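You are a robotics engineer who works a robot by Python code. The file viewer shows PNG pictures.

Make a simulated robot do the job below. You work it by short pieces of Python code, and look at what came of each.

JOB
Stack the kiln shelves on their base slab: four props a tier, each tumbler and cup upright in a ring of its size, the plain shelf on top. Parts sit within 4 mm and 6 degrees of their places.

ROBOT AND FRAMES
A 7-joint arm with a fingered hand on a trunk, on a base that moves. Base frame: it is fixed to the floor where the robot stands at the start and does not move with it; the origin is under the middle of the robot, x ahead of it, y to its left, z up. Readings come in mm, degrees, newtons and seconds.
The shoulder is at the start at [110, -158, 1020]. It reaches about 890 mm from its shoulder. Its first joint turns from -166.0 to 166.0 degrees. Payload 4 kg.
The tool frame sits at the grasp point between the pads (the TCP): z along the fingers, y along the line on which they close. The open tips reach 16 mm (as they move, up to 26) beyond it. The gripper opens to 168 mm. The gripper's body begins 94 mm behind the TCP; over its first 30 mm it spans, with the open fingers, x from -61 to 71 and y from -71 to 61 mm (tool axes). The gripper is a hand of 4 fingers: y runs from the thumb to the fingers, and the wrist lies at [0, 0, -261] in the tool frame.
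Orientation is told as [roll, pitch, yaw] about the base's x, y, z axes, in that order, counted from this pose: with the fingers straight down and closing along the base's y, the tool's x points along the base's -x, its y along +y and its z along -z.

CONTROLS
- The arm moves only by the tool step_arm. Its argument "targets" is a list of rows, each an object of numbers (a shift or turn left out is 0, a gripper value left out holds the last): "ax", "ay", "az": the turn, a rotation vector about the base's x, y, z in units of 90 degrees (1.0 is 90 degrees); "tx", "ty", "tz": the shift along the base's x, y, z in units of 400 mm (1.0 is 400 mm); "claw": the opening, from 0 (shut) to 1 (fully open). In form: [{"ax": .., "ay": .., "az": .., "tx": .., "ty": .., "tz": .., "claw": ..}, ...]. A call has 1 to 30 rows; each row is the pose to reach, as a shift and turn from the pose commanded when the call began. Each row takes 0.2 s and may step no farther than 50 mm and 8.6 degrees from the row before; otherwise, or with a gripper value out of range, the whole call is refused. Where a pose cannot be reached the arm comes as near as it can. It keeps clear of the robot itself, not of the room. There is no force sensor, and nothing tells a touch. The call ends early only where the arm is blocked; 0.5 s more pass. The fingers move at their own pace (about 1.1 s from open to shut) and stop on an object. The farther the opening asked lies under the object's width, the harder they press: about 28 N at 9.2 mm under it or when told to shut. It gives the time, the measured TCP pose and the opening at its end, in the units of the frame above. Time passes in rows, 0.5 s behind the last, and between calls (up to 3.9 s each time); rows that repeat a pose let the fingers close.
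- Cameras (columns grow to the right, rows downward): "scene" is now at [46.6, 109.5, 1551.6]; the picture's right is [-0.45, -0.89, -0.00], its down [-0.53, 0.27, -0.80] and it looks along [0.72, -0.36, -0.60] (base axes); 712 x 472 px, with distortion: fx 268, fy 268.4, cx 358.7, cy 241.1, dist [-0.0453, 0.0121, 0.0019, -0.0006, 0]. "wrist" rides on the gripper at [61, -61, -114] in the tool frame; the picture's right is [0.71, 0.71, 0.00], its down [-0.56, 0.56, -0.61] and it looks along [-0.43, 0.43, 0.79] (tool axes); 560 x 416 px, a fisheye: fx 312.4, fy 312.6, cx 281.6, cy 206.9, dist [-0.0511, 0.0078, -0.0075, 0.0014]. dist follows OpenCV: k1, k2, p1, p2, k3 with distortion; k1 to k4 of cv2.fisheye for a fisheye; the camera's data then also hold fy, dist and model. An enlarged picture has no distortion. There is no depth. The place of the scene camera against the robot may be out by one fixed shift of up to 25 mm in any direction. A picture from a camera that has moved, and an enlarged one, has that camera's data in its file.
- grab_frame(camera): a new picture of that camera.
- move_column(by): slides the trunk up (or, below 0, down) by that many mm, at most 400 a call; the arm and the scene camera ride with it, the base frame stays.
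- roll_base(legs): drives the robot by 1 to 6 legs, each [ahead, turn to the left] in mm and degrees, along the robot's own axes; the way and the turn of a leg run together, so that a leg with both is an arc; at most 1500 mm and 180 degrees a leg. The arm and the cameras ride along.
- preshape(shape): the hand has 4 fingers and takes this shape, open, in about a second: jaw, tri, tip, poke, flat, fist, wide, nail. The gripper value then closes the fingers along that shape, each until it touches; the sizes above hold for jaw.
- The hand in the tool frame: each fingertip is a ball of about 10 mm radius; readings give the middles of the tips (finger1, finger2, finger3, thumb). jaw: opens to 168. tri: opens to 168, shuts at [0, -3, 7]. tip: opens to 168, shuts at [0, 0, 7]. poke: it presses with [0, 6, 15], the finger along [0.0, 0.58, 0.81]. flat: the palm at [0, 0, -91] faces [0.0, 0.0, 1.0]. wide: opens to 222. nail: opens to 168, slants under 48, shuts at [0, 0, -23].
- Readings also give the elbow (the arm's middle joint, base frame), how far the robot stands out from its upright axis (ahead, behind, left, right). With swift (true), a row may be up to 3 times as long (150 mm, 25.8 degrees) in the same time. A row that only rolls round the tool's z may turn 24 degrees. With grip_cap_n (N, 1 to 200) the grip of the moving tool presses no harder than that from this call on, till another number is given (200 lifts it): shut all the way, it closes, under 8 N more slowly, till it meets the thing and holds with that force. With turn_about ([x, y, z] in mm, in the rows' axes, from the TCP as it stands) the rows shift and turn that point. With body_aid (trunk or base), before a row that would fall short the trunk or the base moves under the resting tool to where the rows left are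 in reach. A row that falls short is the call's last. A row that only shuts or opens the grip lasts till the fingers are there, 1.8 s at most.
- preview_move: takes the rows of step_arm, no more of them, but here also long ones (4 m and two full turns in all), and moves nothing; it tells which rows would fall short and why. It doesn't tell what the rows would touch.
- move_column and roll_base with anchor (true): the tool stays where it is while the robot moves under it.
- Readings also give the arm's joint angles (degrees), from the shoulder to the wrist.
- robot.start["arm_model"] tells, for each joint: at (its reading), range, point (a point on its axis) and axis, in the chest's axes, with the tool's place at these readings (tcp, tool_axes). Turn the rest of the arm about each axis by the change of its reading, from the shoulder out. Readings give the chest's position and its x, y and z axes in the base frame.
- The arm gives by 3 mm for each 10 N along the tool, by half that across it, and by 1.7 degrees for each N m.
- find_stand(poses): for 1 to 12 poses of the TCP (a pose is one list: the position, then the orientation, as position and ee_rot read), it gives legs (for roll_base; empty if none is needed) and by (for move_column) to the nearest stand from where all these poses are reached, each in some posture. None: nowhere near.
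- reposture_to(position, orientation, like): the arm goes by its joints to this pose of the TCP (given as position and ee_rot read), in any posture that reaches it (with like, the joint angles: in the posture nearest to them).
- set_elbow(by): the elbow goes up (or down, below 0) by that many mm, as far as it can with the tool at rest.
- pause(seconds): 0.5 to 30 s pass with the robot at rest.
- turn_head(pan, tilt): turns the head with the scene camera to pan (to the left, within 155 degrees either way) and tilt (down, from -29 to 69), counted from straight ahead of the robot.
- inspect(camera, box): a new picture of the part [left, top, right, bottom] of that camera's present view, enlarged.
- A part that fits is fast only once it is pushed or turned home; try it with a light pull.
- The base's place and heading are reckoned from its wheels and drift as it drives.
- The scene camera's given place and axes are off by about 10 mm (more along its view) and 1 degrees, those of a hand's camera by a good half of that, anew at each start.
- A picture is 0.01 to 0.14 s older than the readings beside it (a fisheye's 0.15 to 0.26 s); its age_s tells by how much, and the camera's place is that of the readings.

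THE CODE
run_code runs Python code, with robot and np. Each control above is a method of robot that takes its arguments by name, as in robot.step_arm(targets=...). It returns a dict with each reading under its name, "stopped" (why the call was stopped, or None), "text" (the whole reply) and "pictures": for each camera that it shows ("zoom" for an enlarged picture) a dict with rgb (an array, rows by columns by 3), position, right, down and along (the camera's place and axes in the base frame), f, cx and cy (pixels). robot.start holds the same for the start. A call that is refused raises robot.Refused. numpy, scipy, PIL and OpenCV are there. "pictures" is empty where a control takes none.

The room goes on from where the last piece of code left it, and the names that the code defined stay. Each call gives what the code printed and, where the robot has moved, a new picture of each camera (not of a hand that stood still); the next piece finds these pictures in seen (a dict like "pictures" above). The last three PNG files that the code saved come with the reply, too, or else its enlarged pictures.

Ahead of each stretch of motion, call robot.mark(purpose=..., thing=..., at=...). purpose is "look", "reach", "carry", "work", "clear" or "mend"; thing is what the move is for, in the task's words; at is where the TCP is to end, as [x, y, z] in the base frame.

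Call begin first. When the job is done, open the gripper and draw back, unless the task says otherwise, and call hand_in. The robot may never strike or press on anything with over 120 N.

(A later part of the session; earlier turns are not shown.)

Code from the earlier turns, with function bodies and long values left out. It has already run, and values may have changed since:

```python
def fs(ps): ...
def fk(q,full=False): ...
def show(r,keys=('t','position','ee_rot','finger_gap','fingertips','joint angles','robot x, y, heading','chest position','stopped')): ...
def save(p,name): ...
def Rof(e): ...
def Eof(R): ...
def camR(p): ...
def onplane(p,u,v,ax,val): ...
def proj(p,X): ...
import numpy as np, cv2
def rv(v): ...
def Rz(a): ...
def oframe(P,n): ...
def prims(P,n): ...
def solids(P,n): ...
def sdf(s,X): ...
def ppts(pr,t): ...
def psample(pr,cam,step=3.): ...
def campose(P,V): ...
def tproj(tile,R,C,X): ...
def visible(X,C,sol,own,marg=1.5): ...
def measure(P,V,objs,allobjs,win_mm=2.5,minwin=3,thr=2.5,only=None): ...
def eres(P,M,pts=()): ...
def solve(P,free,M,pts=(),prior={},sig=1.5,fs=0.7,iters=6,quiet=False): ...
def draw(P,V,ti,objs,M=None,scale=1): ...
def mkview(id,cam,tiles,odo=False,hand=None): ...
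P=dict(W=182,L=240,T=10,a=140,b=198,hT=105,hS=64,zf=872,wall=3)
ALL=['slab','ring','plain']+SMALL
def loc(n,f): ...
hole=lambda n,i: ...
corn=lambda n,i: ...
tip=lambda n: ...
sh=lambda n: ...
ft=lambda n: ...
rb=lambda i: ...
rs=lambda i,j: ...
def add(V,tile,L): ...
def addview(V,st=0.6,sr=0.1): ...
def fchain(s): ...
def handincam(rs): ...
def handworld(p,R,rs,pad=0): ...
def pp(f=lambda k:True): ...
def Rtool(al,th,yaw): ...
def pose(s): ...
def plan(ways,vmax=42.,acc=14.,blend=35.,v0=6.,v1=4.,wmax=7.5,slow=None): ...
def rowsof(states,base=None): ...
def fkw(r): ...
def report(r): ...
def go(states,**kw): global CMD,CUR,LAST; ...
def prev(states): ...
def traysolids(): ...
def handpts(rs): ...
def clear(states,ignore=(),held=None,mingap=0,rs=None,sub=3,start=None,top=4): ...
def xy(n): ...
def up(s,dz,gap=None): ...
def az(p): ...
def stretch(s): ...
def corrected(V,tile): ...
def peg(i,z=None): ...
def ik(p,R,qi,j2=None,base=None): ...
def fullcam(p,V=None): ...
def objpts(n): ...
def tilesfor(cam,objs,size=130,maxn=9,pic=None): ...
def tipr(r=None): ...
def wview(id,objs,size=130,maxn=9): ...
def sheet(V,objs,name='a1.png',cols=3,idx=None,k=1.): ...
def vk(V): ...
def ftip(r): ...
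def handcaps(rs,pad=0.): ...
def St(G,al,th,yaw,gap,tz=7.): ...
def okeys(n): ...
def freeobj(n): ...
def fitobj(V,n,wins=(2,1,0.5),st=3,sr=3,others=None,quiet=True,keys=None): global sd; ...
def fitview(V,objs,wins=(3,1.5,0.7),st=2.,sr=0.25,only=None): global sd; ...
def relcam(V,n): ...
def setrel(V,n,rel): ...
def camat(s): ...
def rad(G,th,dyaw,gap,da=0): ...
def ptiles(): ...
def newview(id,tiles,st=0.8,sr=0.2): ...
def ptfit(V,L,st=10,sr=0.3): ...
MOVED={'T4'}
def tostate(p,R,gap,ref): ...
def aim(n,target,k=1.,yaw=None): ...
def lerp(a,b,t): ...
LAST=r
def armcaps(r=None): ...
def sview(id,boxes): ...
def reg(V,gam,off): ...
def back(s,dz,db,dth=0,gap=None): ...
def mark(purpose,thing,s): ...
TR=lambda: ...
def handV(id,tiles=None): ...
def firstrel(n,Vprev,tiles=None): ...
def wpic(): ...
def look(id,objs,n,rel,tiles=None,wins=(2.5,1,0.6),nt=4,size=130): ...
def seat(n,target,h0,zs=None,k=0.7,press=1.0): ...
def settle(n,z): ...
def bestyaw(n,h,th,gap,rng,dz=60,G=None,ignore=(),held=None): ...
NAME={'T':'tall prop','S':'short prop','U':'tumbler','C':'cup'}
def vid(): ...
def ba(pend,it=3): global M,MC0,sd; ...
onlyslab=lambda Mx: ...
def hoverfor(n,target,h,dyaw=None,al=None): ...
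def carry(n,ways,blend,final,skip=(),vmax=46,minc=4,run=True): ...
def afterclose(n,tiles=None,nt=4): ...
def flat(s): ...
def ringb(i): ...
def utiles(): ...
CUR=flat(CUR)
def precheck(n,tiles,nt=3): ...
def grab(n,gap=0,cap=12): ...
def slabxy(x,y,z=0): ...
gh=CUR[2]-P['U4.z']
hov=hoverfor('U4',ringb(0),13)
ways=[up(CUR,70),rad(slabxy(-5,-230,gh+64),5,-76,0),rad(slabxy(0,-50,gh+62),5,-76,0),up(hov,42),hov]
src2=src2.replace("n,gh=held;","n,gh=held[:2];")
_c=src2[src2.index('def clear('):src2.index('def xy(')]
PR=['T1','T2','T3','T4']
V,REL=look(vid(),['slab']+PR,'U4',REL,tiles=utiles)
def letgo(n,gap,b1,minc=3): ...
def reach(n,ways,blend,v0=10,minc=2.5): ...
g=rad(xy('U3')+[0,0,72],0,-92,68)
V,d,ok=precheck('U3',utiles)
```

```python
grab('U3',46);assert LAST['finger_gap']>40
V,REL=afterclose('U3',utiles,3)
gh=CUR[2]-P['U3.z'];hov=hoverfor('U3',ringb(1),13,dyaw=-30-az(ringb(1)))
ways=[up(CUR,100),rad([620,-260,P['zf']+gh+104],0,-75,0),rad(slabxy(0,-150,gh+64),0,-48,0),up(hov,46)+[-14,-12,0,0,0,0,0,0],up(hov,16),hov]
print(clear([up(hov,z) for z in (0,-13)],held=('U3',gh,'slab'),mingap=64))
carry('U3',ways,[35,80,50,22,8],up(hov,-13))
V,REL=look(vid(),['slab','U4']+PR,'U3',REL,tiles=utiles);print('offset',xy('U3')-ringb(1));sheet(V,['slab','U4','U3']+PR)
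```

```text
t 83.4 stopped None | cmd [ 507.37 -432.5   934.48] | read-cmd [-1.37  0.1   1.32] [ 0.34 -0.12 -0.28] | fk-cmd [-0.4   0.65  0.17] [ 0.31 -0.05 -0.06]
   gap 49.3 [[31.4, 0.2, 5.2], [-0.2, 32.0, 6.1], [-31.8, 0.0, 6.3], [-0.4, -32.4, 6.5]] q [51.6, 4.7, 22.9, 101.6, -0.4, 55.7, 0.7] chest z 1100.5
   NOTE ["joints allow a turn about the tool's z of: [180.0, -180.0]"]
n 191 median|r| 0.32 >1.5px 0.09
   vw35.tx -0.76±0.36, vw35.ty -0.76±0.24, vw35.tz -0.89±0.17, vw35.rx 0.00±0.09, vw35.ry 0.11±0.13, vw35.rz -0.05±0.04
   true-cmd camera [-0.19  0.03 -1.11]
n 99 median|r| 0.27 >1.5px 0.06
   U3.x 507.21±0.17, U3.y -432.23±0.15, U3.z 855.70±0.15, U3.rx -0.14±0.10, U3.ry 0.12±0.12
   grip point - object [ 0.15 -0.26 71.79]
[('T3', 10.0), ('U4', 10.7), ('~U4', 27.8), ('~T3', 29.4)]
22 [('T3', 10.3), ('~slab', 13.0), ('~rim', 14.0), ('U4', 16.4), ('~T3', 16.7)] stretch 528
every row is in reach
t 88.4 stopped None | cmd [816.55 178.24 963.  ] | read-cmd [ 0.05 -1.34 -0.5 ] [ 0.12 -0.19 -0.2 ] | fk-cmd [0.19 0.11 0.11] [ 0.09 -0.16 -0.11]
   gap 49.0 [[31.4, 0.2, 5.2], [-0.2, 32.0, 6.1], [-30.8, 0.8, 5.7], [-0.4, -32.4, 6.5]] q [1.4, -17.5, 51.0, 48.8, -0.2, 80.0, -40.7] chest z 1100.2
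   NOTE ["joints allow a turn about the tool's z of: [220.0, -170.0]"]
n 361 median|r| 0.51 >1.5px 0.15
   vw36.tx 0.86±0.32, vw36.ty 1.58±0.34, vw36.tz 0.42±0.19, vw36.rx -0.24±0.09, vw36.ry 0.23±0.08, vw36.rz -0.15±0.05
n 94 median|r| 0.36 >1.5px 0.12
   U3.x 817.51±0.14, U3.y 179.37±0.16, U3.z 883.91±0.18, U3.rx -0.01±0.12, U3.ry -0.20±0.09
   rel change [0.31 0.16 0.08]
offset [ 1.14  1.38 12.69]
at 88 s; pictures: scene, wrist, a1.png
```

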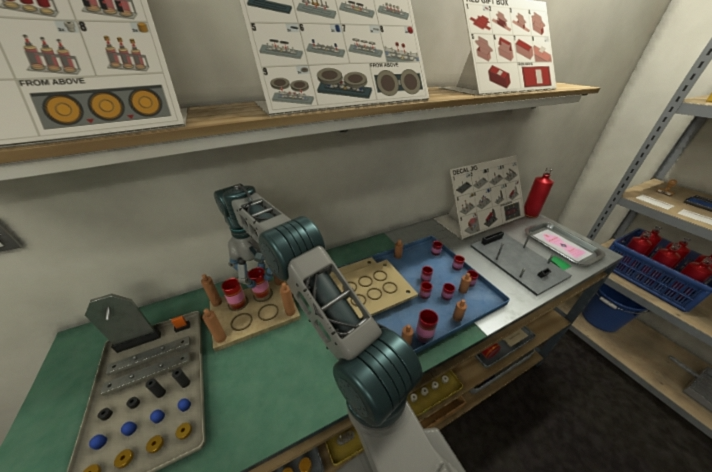

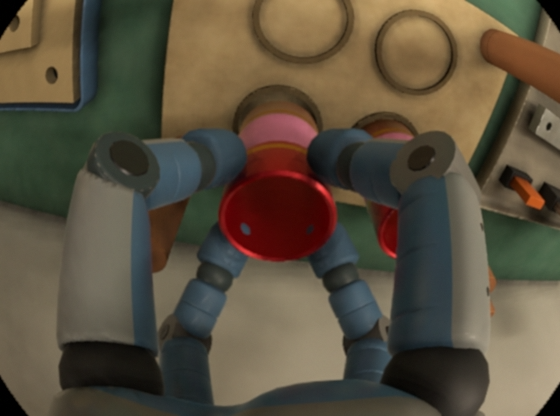

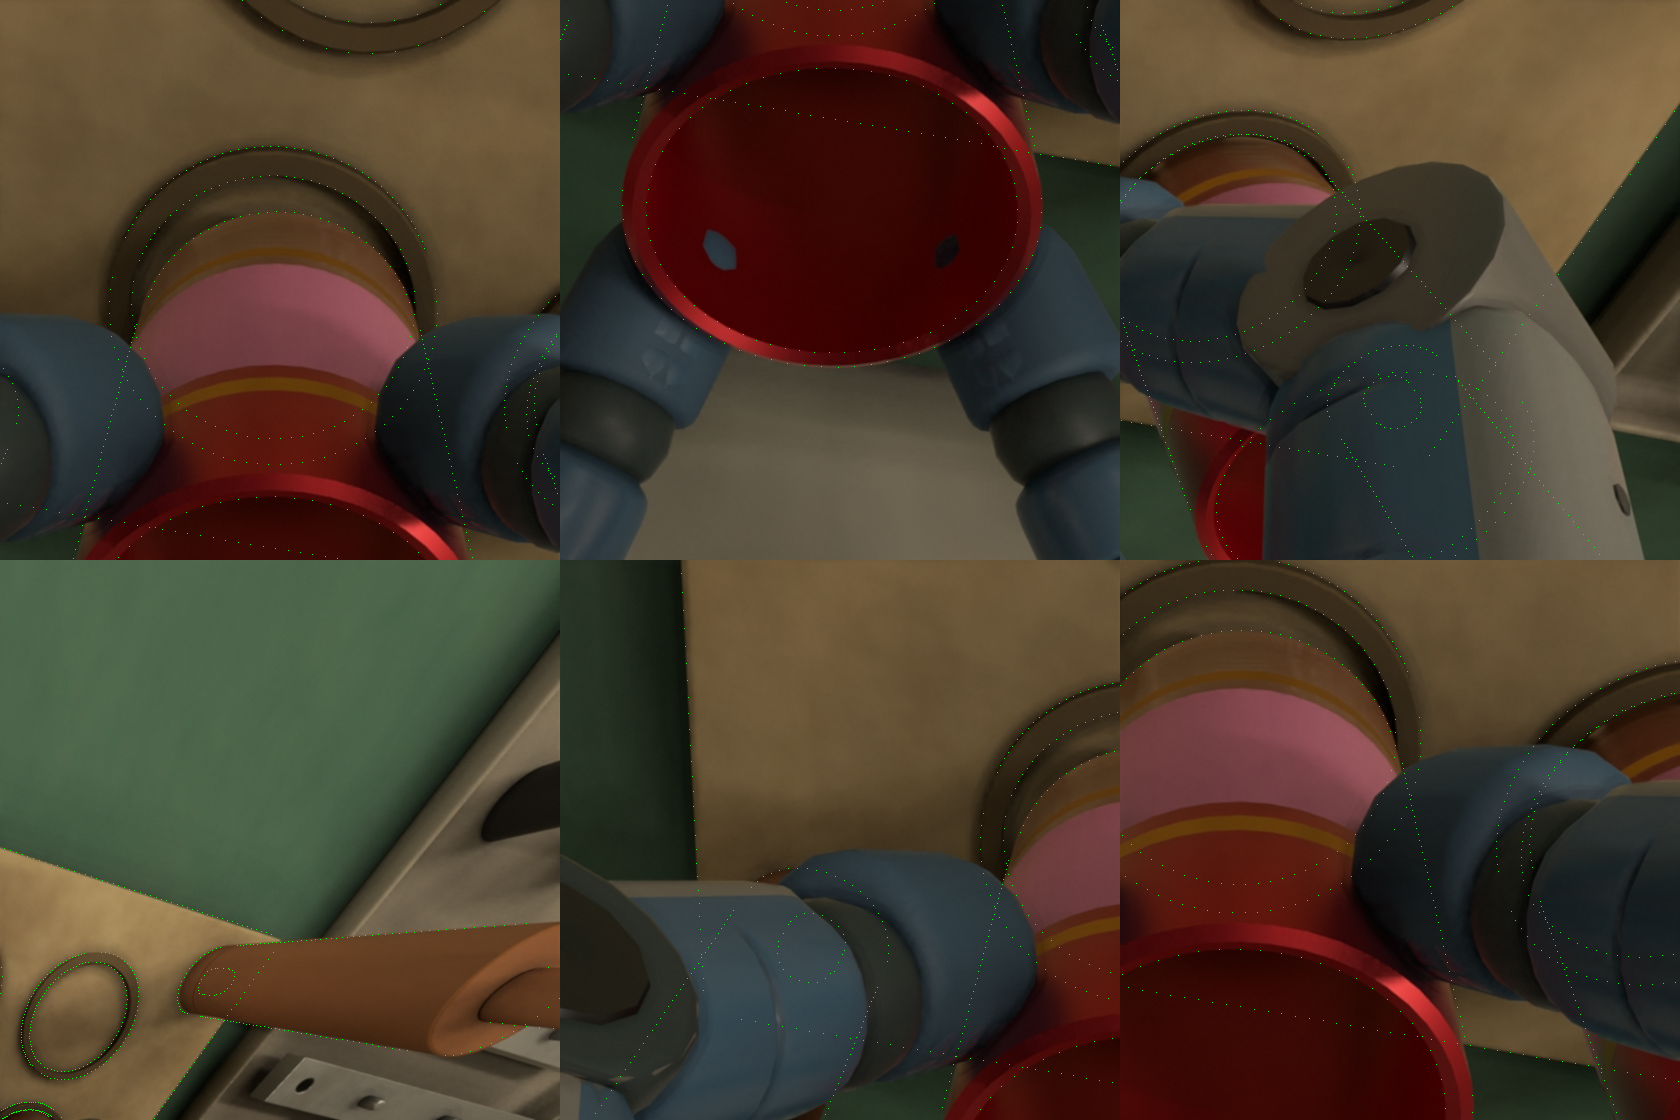

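```python
r=seat('U3',ringb(1)+[-0.2,0,0],12.7,zs=[10,7,4,1.5,-0.2,-0.2],k=0.5)
V,REL=look(vid(),['slab','U4']+PR,'U3',REL,tiles=utiles);print('offset',xy('U3')-ringb(1));sheet(V,['slab','U3'],idx=[0,1,3])
```

```text
t 89.6 stopped None | cmd [815.35 176.84 950.11] | read-cmd [-1.05  0.96  0.69] [ 0.12 -0.29 -0.2 ] | fk-cmd [-0.36  0.62  1.18] [ 0.12 -0.36 -0.21]
   gap 49.0 [[31.4, 0.2, 5.2], [-0.2, 32.0, 6.1], [-30.8, 0.8, 5.7], [-0.4, -32.4, 6.5]] q [2.2, -18.5, 50.7, 51.7, -0.2, 77.3, -40.4] chest z 1100.2
   NOTE ["joints allow a turn about the tool's z of: [220.0, -180.0]"]
n 323 median|r| 0.53 >1.5px 0.16
   vw37.tx 0.44±0.36, vw37.ty 0.42±0.36, vw37.tz 0.16±0.20, vw37.rx -0.15±0.10, vw37.ry 0.29±0.10, vw37.rz -0.23±0.05
n 90 median|r| 0.38 >1.5px 0.14
   U3.x 815.13±0.23, U3.y 178.24±0.24, U3.z 872.30±0.19, U3.rx 0.20±0.17, U3.ry -0.38±0.16
   rel change [0.2  0.21 0.35]
offset [-1.24  0.25  1.09]
at 90 s; pictures: scene, wrist, a1.png
```

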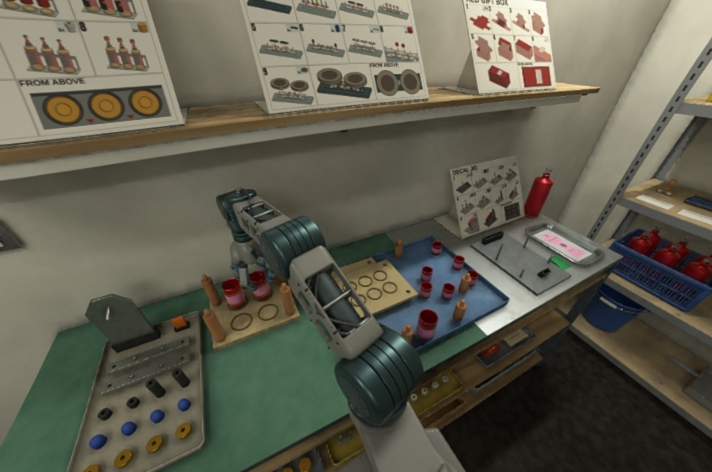

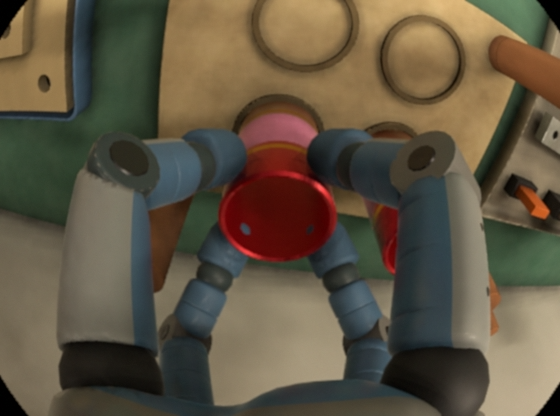

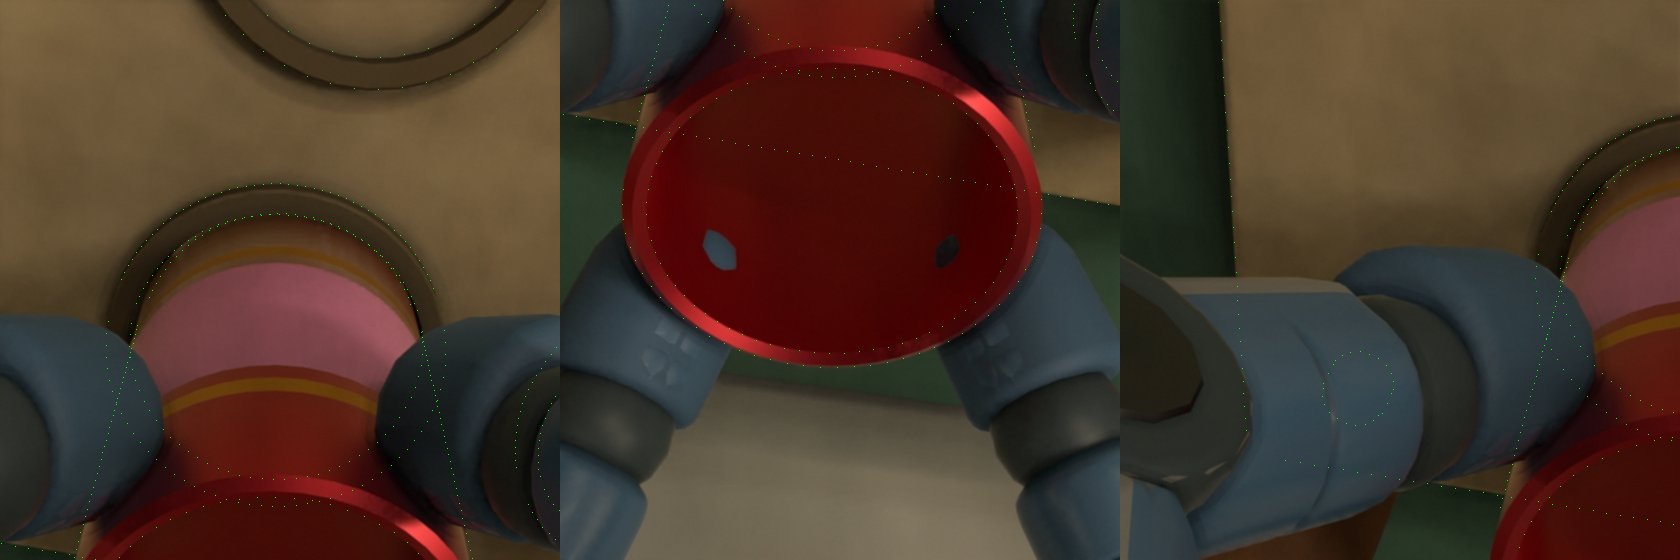

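```python
settle('U3',P['slab.z'])
b1=up(CUR,74,64);b1[0]-=3;b1[3]=az(b1);b1[4]=1.5
CUR=CUR.copy()
letgo('U3',64,b1)
g=rad(xy('U2')+[0,0,72],0,-8,68)
reach('U2',[rad([690,70,1024],0,-38,68),rad([530,-160,1010],0,-15,68),up(g,66),g],[80,80,28])
V,d,ok=precheck('U2',utiles);sheet(V,ALL,k=0.7)
```

```text
letgo [('U3', 4.0), ('T3', 8.3), ('U4', 11.0), ('T2', 49.5)]
t 92.1 stopped None | cmd [ 812.16  176.8  1024.11] | read-cmd [-1.06  0.7   1.09] [-0.08 -0.23 -0.19] | fk-cmd [-1.13  0.46  0.03] [-0.06 -0.01 -0.1 ]
   gap 63.4 [[41.6, 0.3, 7.6], [0.0, 40.9, 6.5], [-41.9, 0.3, 5.8], [-0.2, -42.5, 7.0]] q [-0.6, -15.6, 46.3, 45.0, 3.4, 87.2, -44.2] chest z 1100.2
   NOTE ["joints allow a turn about the tool's z of: [240.0, -150.0]"]
16 [('U2', 7.3), ('T2', 16.5), ('S1', 19.5), ('T3', 23.4)]
t 95.8 stopped None | cmd [ 480.76 -229.89  934.48] | read-cmd [-1.26  1.19  0.92] [-0.07 -0.07  0.17] | fk-cmd [-0.41  0.57  1.01] [-0.04 -0.09  0.17]
   gap 65.9 [[42.3, 0.1, 7.6], [0.7, 42.9, 6.3], [-42.9, -0.5, 6.8], [0.7, -42.9, 7.3]] q [57.3, -30.0, -6.2, 139.1, 0.0, 47.0, -70.2] chest z 1100.2
   NOTE ["joints allow a turn about the tool's z of: [270.0, -110.0]"]
n 444 median|r| 0.23 >1.5px 0.04
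   vw38.tx 0.71±0.22, vw38.ty 0.25±0.45, vw38.tz -0.51±0.33, vw38.rx 0.21±0.05, vw38.ry 0.07±0.04, vw38.rz -0.04±0.06
n 124 median|r| 0.68 >1.5px 0.17
   U2.x 480.79±0.06, U2.y -229.86±0.05
   object - map [0.02 0.03 0.  ] object - finger centre [  0.82  -0.14 -71.44] pts 124 res 0.68
at 96 s; pictures: scene, wrist, a1.png
```

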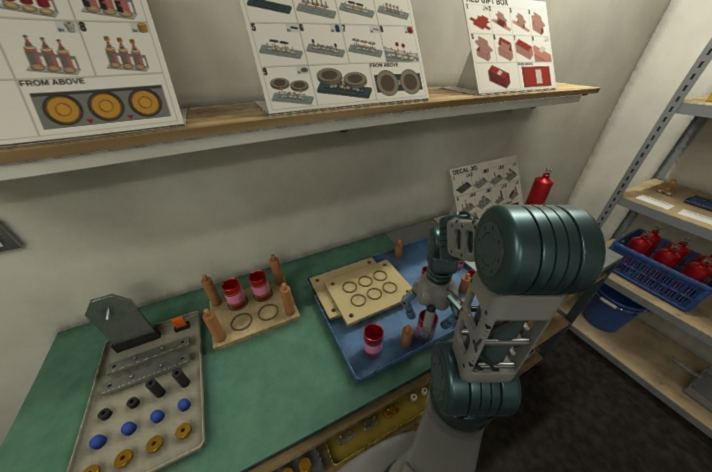

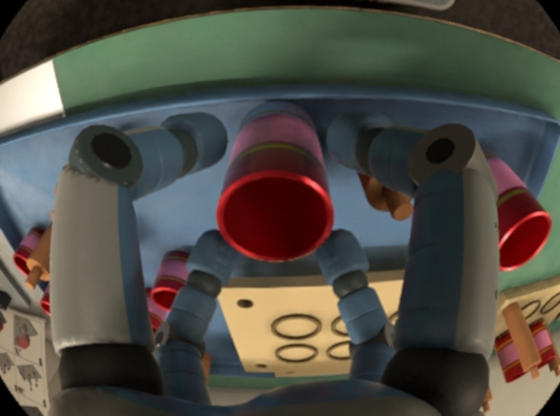

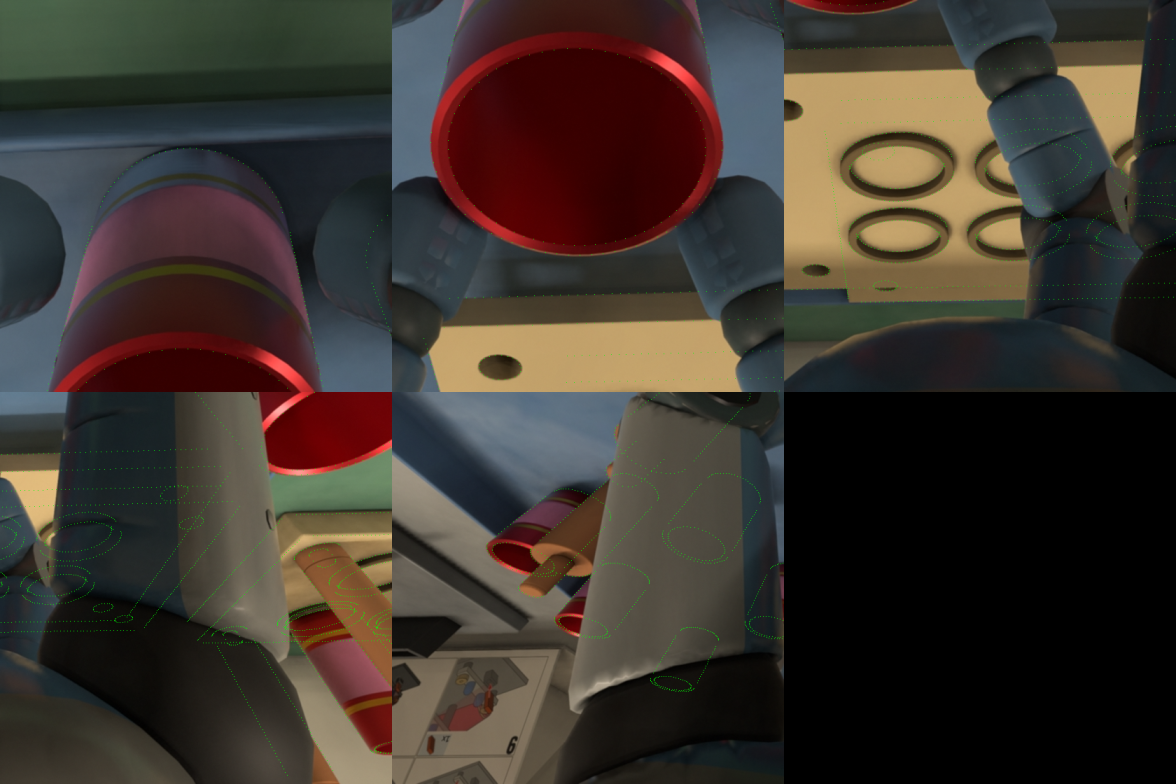

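```python
assert ok
grab('U2',46);assert LAST['finger_gap']>40
V,REL=afterclose('U2',utiles,3)
gh=CUR[2]-P['U2.z'];hov=hoverfor('U2',ringb(3),13,dyaw=-30-az(ringb(3)))
ways=[up(CUR,98)+[8,0,0,0,0,0,0,0],rad([590,-110,P['zf']+gh+100],0,-20,0),rad(slabxy(-150,10,gh+62),0,-45,0),up(hov,44)+[-6,-5,0,0,0,0,0,0],hov]
print(clear([up(hov,z) for z in (0,-13)],held=('U2',gh,'slab'),mingap=64))
carry('U2',ways,[35,80,55,22],up(hov,-13))
V,REL=look(vid(),['slab','U4','U3']+PR,'U2',REL,tiles=utiles);print('offset',xy('U2')-ringb(3));sheet(V,['slab','U4','U3','U2']+PR)
```

```text
t 97.0 stopped None | cmd [ 480.76 -229.89  934.48] | read-cmd [-1.06  1.29  0.62] [-0.07 -0.07  0.17] | fk-cmd [-0.82  0.27  0.5 ] [-0.1  -0.05  0.09]
   gap 47.4 [[31.0, 0.5, 6.3], [0.2, 34.9, 6.1], [-33.2, -0.3, 6.3], [0.1, -32.1, 5.7]] q [57.3, -30.0, -6.2, 139.2, 0.1, 46.9, -70.2] chest z 1100.2
   NOTE ["joints allow a turn about the tool's z of: [270.0, -110.0]"]
n 472 median|r| 0.32 >1.5px 0.08
   vw39.tx 0.56±0.20, vw39.ty 0.23±0.43, vw39.tz -0.86±0.27, vw39.rx 0.14±0.04, vw39.ry -0.03±0.04, vw39.rz -0.07±0.06
   true-cmd camera [-0.85  0.25 -1.3 ]
n 102 median|r| 0.38 >1.5px 0.09
   U2.x 482.33±0.13, U2.y -228.86±0.19, U2.z 856.02±0.15, U2.rx 0.08±0.14, U2.ry -0.22±0.09
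   grip point - object [-1.56 -1.04 71.46]
[('T1', 10.7), ('U4', 11.6), ('U3', 24.2), ('~U4', 28.6)]
19 [('~rim', 0.1), ('~slab', 13.0), ('T1', 13.0), ('U4', 17.2), ('~S1', 20.9)] stretch 474
every row is in reach
Traceback (most recent call last):
  File "code67", line 7, in <module>
    carry('U2',ways,[35,80,55,22],up(hov,-13))
    ~~~~~^^^^^^^^^^^^^^^^^^^^^^^^^^^^^^^^^^^^^
  File "code50", line 11, in carry
    assert c[0][1]>minc and t.startswith('every row')
           ^^^^^^^^^^^^^^^^^^^^^^^^^^^^^^^^^^^^^^^^^^
AssertionError
at 97 s; pictures: scene, wrist, 359_zoom.png, 360_zoom.png, 361_zoom.png
```

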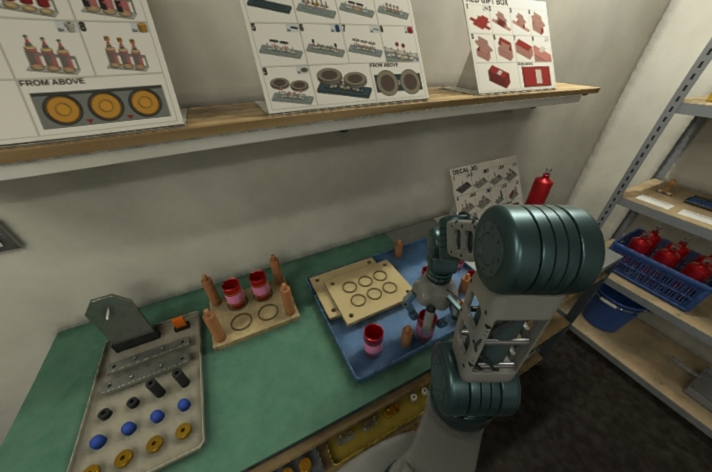

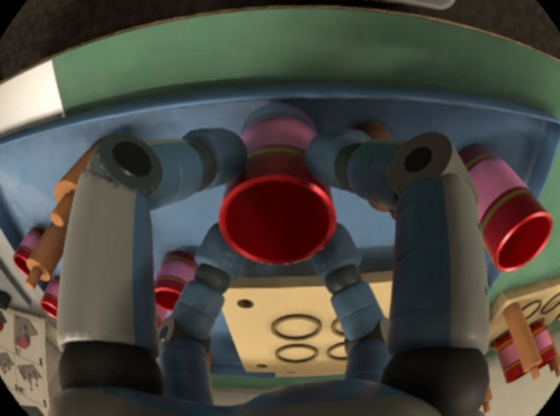

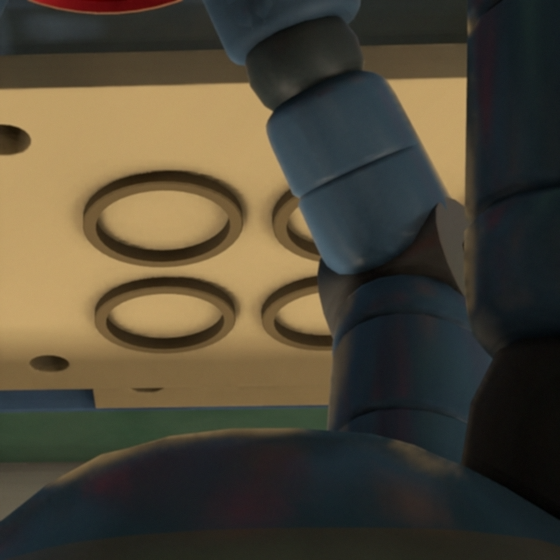

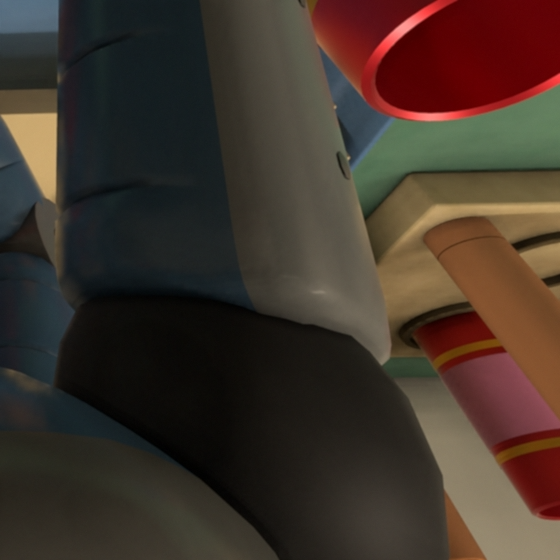

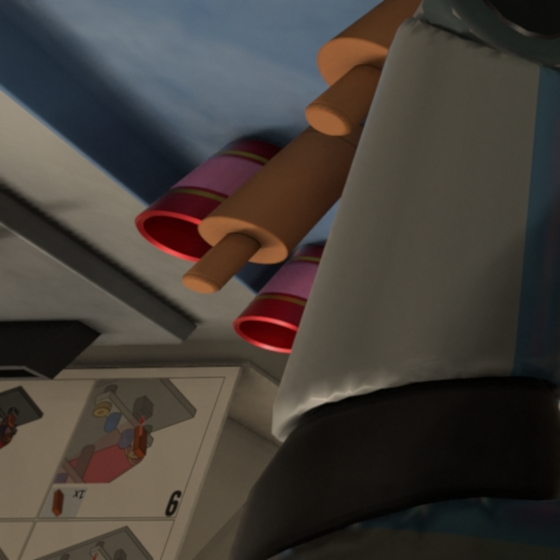

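```python
carry('U2',ways,[35,80,55,22],up(hov,-13),skip=('rim',))
V,REL=look(vid(),['slab','U4','U3']+PR,'U2',REL,tiles=utiles);print('offset',xy('U2')-ringb(3));sheet(V,['slab','U4','U3','U2']+PR)
```

```text
19 [('~slab', 13.0), ('T1', 13.0), ('U4', 17.2), ('~S1', 20.9), ('S1', 27.6)] stretch 474
every row is in reach
t 101.7 stopped None | cmd [730.86 252.1  962.67] | read-cmd [-0.96 -1.2  -0.67] [-0.05 -0.09 -0.1 ] | fk-cmd [-0.14 -0.82  0.79] [ 0.02 -0.19  0.01]
   gap 48.1 [[29.2, 1.0, 5.9], [0.2, 34.9, 6.1], [-33.2, -0.3, 6.3], [0.2, -30.5, 5.8]] q [-2.3, -24.7, 35.6, 75.2, 0.2, 69.0, -30.3] chest z 1100.2
   NOTE ["joints allow a turn about the tool's z of: [210.0, -140.0]"]
n 248 median|r| 0.41 >1.5px 0.1
   vw40.tx 0.01±0.29, vw40.ty 0.96±0.32, vw40.tz -0.22±0.25, vw40.rx -0.14±0.08, vw40.ry 0.08±0.09, vw40.rz 0.06±0.05
n 96 median|r| 0.53 >1.5px 0.2
   U2.x 732.30±0.14, U2.y 252.09±0.19, U2.z 884.65±0.16, U2.rx 0.27±0.15, U2.ry -0.43±0.10
   rel change [-0.09  0.65 -0.89]
offset [ 0.18 -1.4  13.43]
at 102 s; pictures: scene, wrist, a1.png
```

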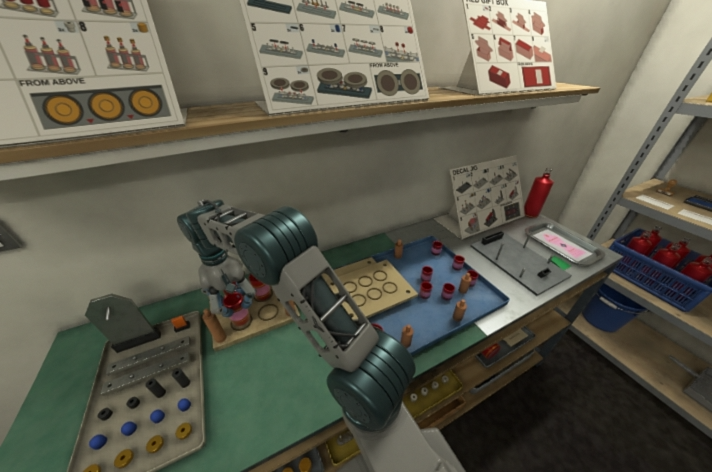

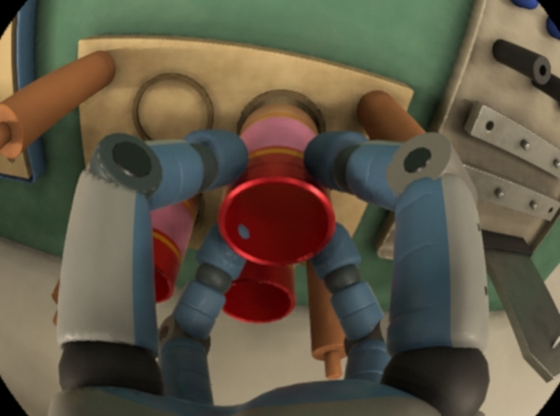

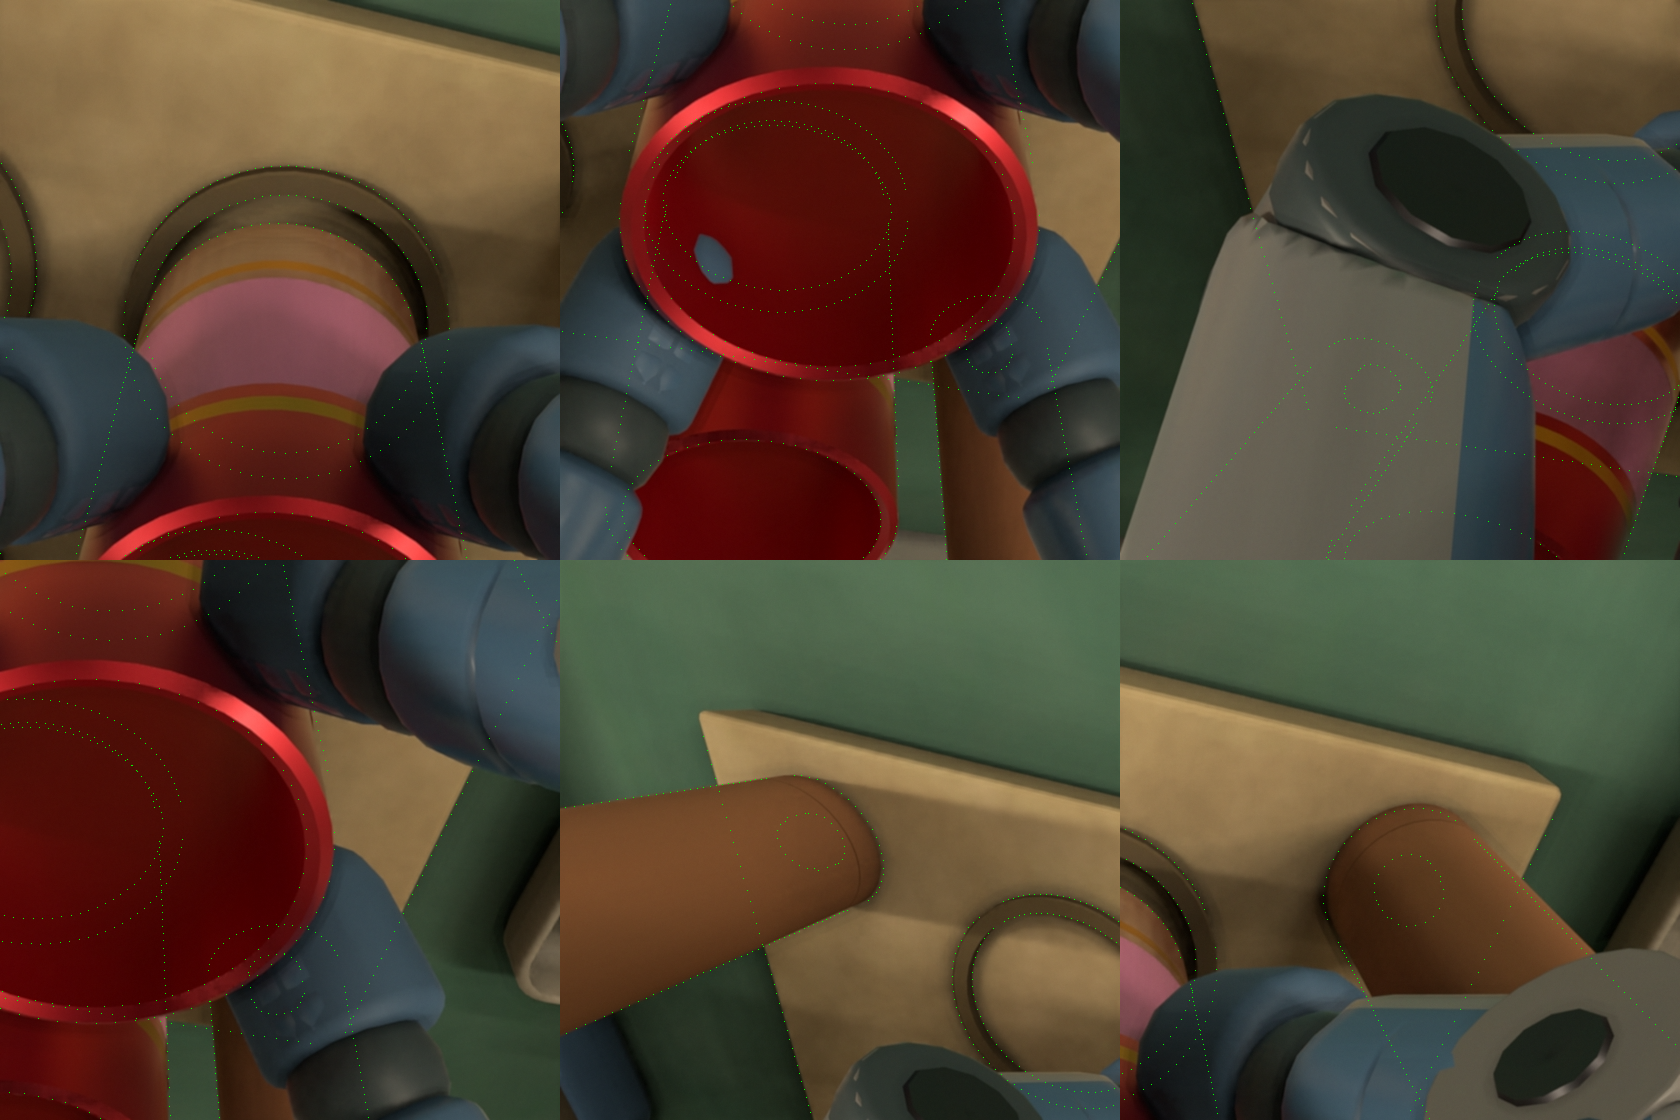

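```python
r=seat('U2',ringb(3)+[0.2,0,0],13.4,zs=[10.5,7.5,4.5,1.8,0,0],k=0.5)
V,REL=look(vid(),['slab','U4','U3']+PR,'U2',REL,tiles=utiles);print('offset',xy('U2')-ringb(3));sheet(V,['slab','U2'],idx=[0,1,4])
```

```text
t 103.5 stopped None | cmd [731.17 253.68 949.24] | read-cmd [-0.17  1.22 -0.24] [-0.   -0.25  0.  ] | fk-cmd [-0.36 -0.22  0.99] [-0.02 -0.19 -0.08]
   gap 48.1 [[29.2, 1.0, 5.9], [0.2, 34.9, 6.1], [-33.2, -0.3, 6.3], [0.2, -30.5, 5.8]] q [-2.5, -24.7, 37.1, 75.5, 0.3, 67.5, -30.1] chest z 1100.3
   NOTE ["joints allow a turn about the tool's z of: [210.0, -220.0]"]
n 215 median|r| 0.39 >1.5px 0.09
   vw41.tx -0.48±0.29, vw41.ty 0.64±0.31, vw41.tz 0.48±0.25, vw41.rx -0.20±0.08, vw41.ry 0.10±0.10, vw41.rz 0.04±0.05
n 95 median|r| 0.43 >1.5px 0.18
   U2.x 732.61±0.12, U2.y 254.85±0.18, U2.z 872.38±0.16, U2.rx 0.19±0.14, U2.ry -0.67±0.09
   rel change [-0.03  0.55  0.24]
offset [0.5  1.36 1.16]
at 103 s; pictures: scene, wrist, a1.png
```

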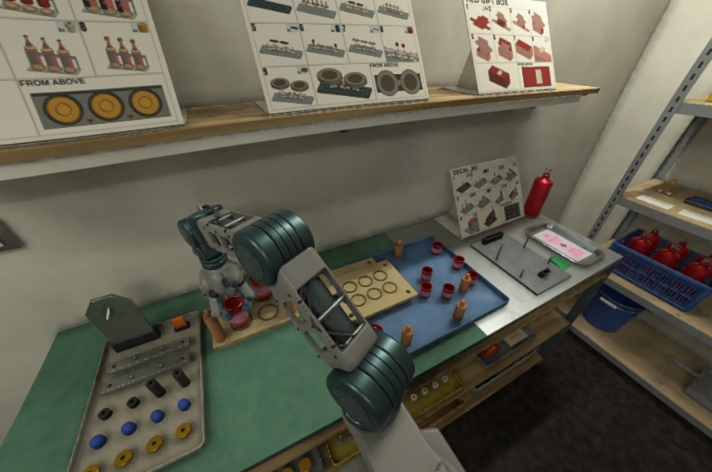

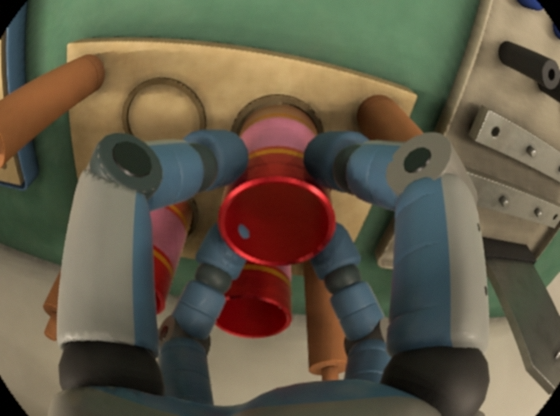

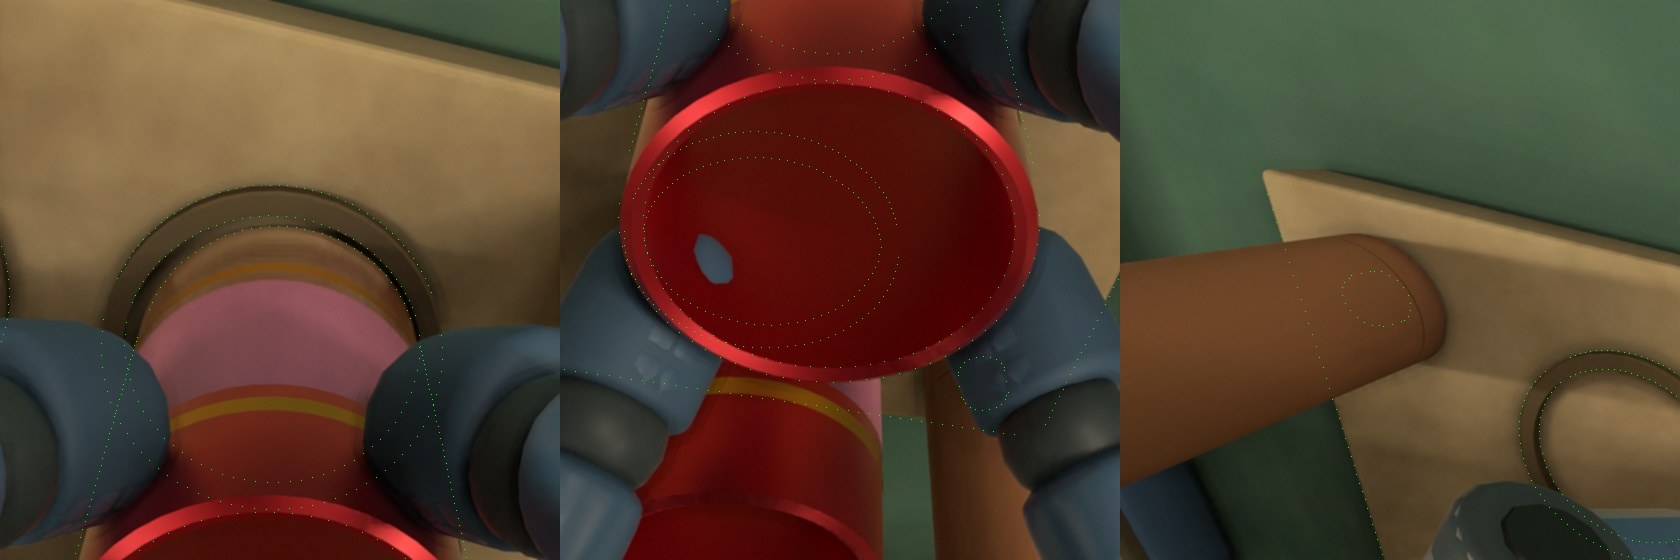

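```python
settle('U2',P['slab.z'])
b1=up(CUR,74,66);b1[4]=0;b1[:2]+=[0.5,0.5]
letgo('U2',66,b1);CUR=flat(CUR)
g=rad(xy('U1')+[0,0,72],0,-40,68)
reach('U1',[rad([590,90,1018],0,-46,68),up(g,62),g],[80,28])
V,d,ok=precheck('U1',utiles);sheet(V,ALL,k=0.7)
```

```text
letgo [('U2', 4.6), ('T1', 8.9), ('U4', 9.9), ('U3', 24.4)]
t 105.5 stopped None | cmd [ 731.64  254.17 1023.24] | read-cmd [-0.14 -0.77  0.46] [-0.17  0.1   0.  ] | fk-cmd [0.58 0.09 1.05] [-0.11  0.07 -0.  ]
   gap 68.4 [[43.3, 0.5, 5.4], [0.1, 43.4, 6.0], [-42.7, 0.1, 5.4], [0.4, -43.3, 5.3]] q [-4.8, -21.6, 33.7, 66.1, 0.3, 80.3, -31.0] chest z 1100.2
   NOTE ["joints allow a turn about the tool's z of: [210.0, -200.0]"]
13 [('U1', 7.3), ('T2', 25.2), ('T1', 27.2), ('rim', 44.0)]
t 108.7 stopped None | cmd [499.36 -71.66 934.48] | read-cmd [-1.36  0.06 -1.18] [-0.14  0.02 -0.16] | fk-cmd [-1.9  -0.2  -0.01] [-0.14 -0.   -0.01]
   gap 69.1 [[43.3, 0.5, 5.4], [0.1, 43.4, 6.0], [-43.9, 0.8, 6.2], [0.4, -43.3, 5.3]] q [41.9, -46.7, -13.8, 146.6, 0.2, 47.2, -29.7] chest z 1100.2
   NOTE ["joints allow a turn about the tool's z of: [200.0, -150.0]"]
n 709 median|r| 0.32 >1.5px 0.09
   vw42.tx -0.22±0.21, vw42.ty -0.43±0.24, vw42.tz -0.47±0.27, vw42.rx -0.03±0.03, vw42.ry -0.00±0.03, vw42.rz -0.04±0.04
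n 128 median|r| 0.68 >1.5px 0.13
   U1.x 499.47±0.06, U1.y -71.56±0.05
   object - map [0.11 0.1  0.  ] object - finger centre [  1.97   0.   -70.48] pts 128 res 0.68
at 109 s; pictures: scene, wrist, a1.png
```

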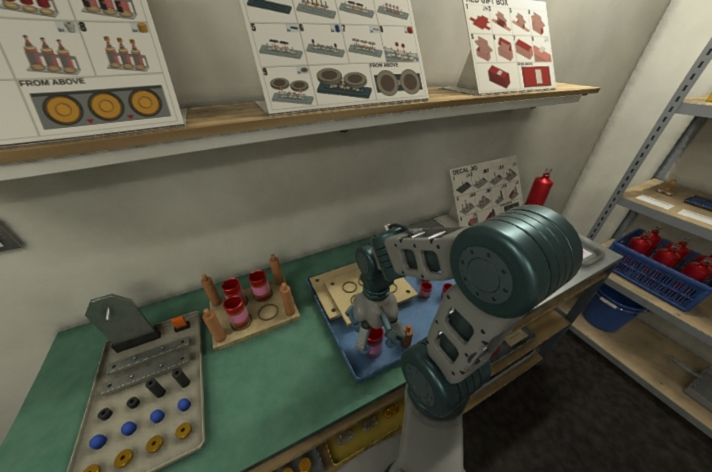

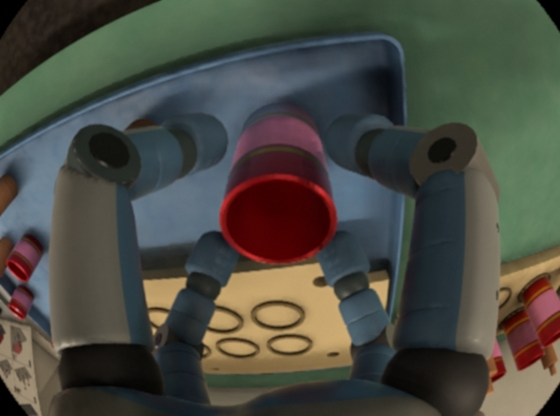

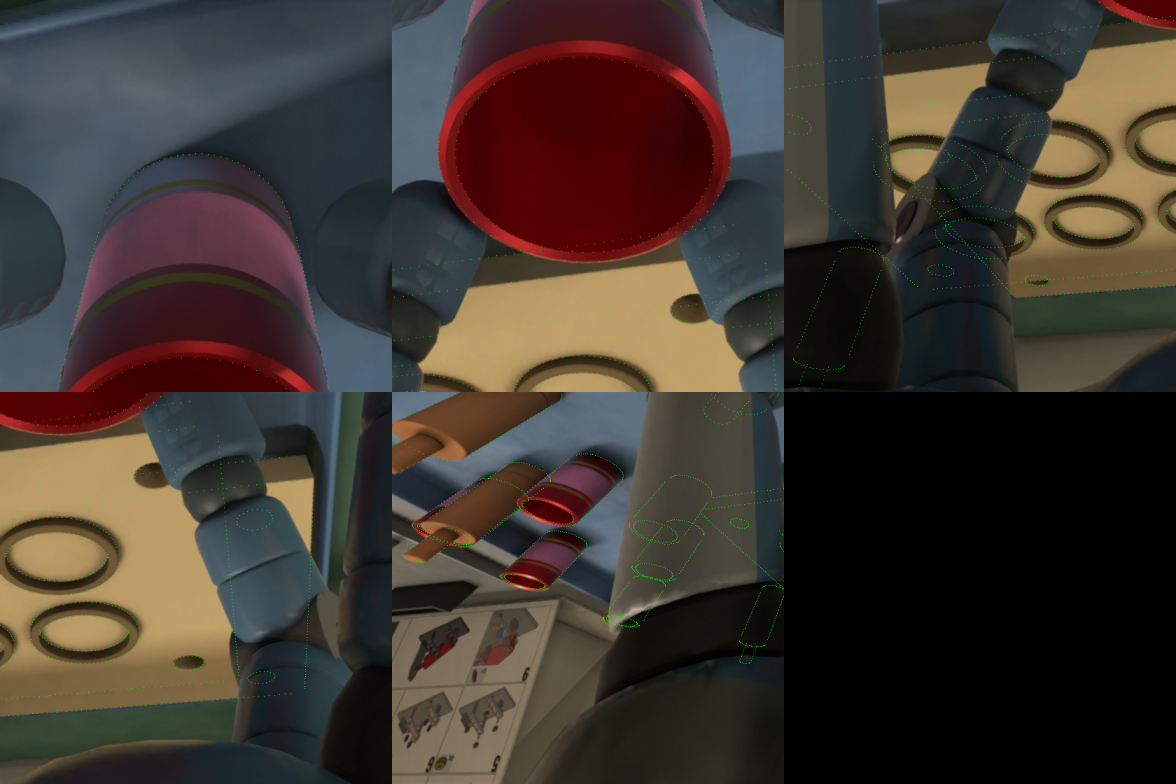

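```python
def grab(n,gap=0,cap=12,d=None):
    rows=[]
    s=CUR.copy()
    if d is not None and np.linalg.norm(d[:2])>1.2:
        s[:2]+=d[:2]*0.8;s[6]=CUR[6]-6;rows.append(s.copy())
    r=go(rows+[up(s,0,gap)],grip_cap_n=cap);MOVED.add(n);freeobj(n)
assert ok
grab('U1',47,cap=20,d=d);assert LAST['finger_gap']>40
V,REL=afterclose('U1',utiles,3)
gh=CUR[2]-P['U1.z'];hov=hoverfor('U1',ringb(2),13,dyaw=-55-az(ringb(2)))
ways=[up(CUR,70)+[4,0,0,0,0,0,0,0],rad(slabxy(-165,-40,gh+58),0,-62,0),up(hov,44)+[-6,6,0,0,0,0,0,0],hov]
print(clear([up(hov,z) for z in (0,-13)],held=('U1',gh,'slab'),mingap=64))
carry('U1',ways,[25,65,22],up(hov,-13))
V,REL=look(vid(),['slab','U4','U3','U2']+PR,'U1',REL,tiles=utiles);print('offset',xy('U1')-ringb(2));sheet(V,['slab','U4','U3','U2','U1']+PR)
```

```text
t 109.6 stopped None | cmd [500.94 -71.65 934.48] | read-cmd [ 0.16 -0.55  0.02] [-0.14  0.02 -0.16] | fk-cmd [ 0.88 -0.79 -1.36] [-0.16  0.09 -0.01]
   gap 53.5 [[31.9, 0.1, 5.3], [0.1, 30.9, 5.0], [-32.0, -0.1, 5.0], [0.2, -31.6, 5.4]] q [44.1, -49.8, -11.9, 145.0, 0.2, 47.0, -28.8] chest z 1099.3
   NOTE ["joints allow a turn about the tool's z of: [200.0, -150.0]"]
n 689 median|r| 0.35 >1.5px 0.09
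   vw43.tx -0.25±0.22, vw43.ty 1.54±0.24, vw43.tz -0.02±0.27, vw43.rx -0.01±0.03, vw43.ry 0.05±0.04, vw43.rz 0.02±0.04
   true-cmd camera [-0.27 -0.04 -1.97]
n 101 median|r| 0.3 >1.5px 0.13
   U1.x 500.33±0.13, U1.y -72.08±0.17, U1.z 855.96±0.15, U1.rx 0.35±0.12, U1.ry 0.07±0.09
   grip point - object [ 0.6   0.43 71.52]
[('U3', 7.8), ('U2', 9.9), ('T2', 10.8), ('U4', 25.0)]
14 [('~slab', 13.0), ('T2', 13.3), ('U3', 13.7), ('U2', 16.1), ('~U2', 25.2)] stretch 456
every row is in reach
t 113.0 stopped None | cmd [737.11 174.02 962.74] | read-cmd [0.59 0.48 0.86] [-0.14  0.02 -0.  ] | fk-cmd [-0.14  0.54 -0.2 ] [-0.19  0.15  0.02]
   gap 53.4 [[31.9, 0.1, 5.3], [0.1, 30.9, 5.0], [-32.0, -0.1, 5.0], [0.2, -31.6, 5.4]] q [14.2, -37.5, 34.7, 76.9, 0.3, 68.6, -9.1] chest z 1100.3
   NOTE ["joints allow a turn about the tool's z of: [190.0, -160.0]"]
n 263 median|r| 0.76 >1.5px 0.33
   vw44.tx 0.45±0.33, vw44.ty 1.12±0.39, vw44.tz -0.46±0.32, vw44.rx -0.27±0.10, vw44.ry 0.37±0.11, vw44.rz -0.29±0.04
n 96 median|r| 0.33 >1.5px 0.2
   U1.x 736.17±0.15, U1.y 176.45±0.19, U1.z 885.11±0.15, U1.rx 0.46±0.15, U1.ry 0.06±0.11
   rel change [ 0.31  0.48 -1.09]
offset [-0.32  2.84 13.9 ]
at 113 s; pictures: scene, wrist, a1.png
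```

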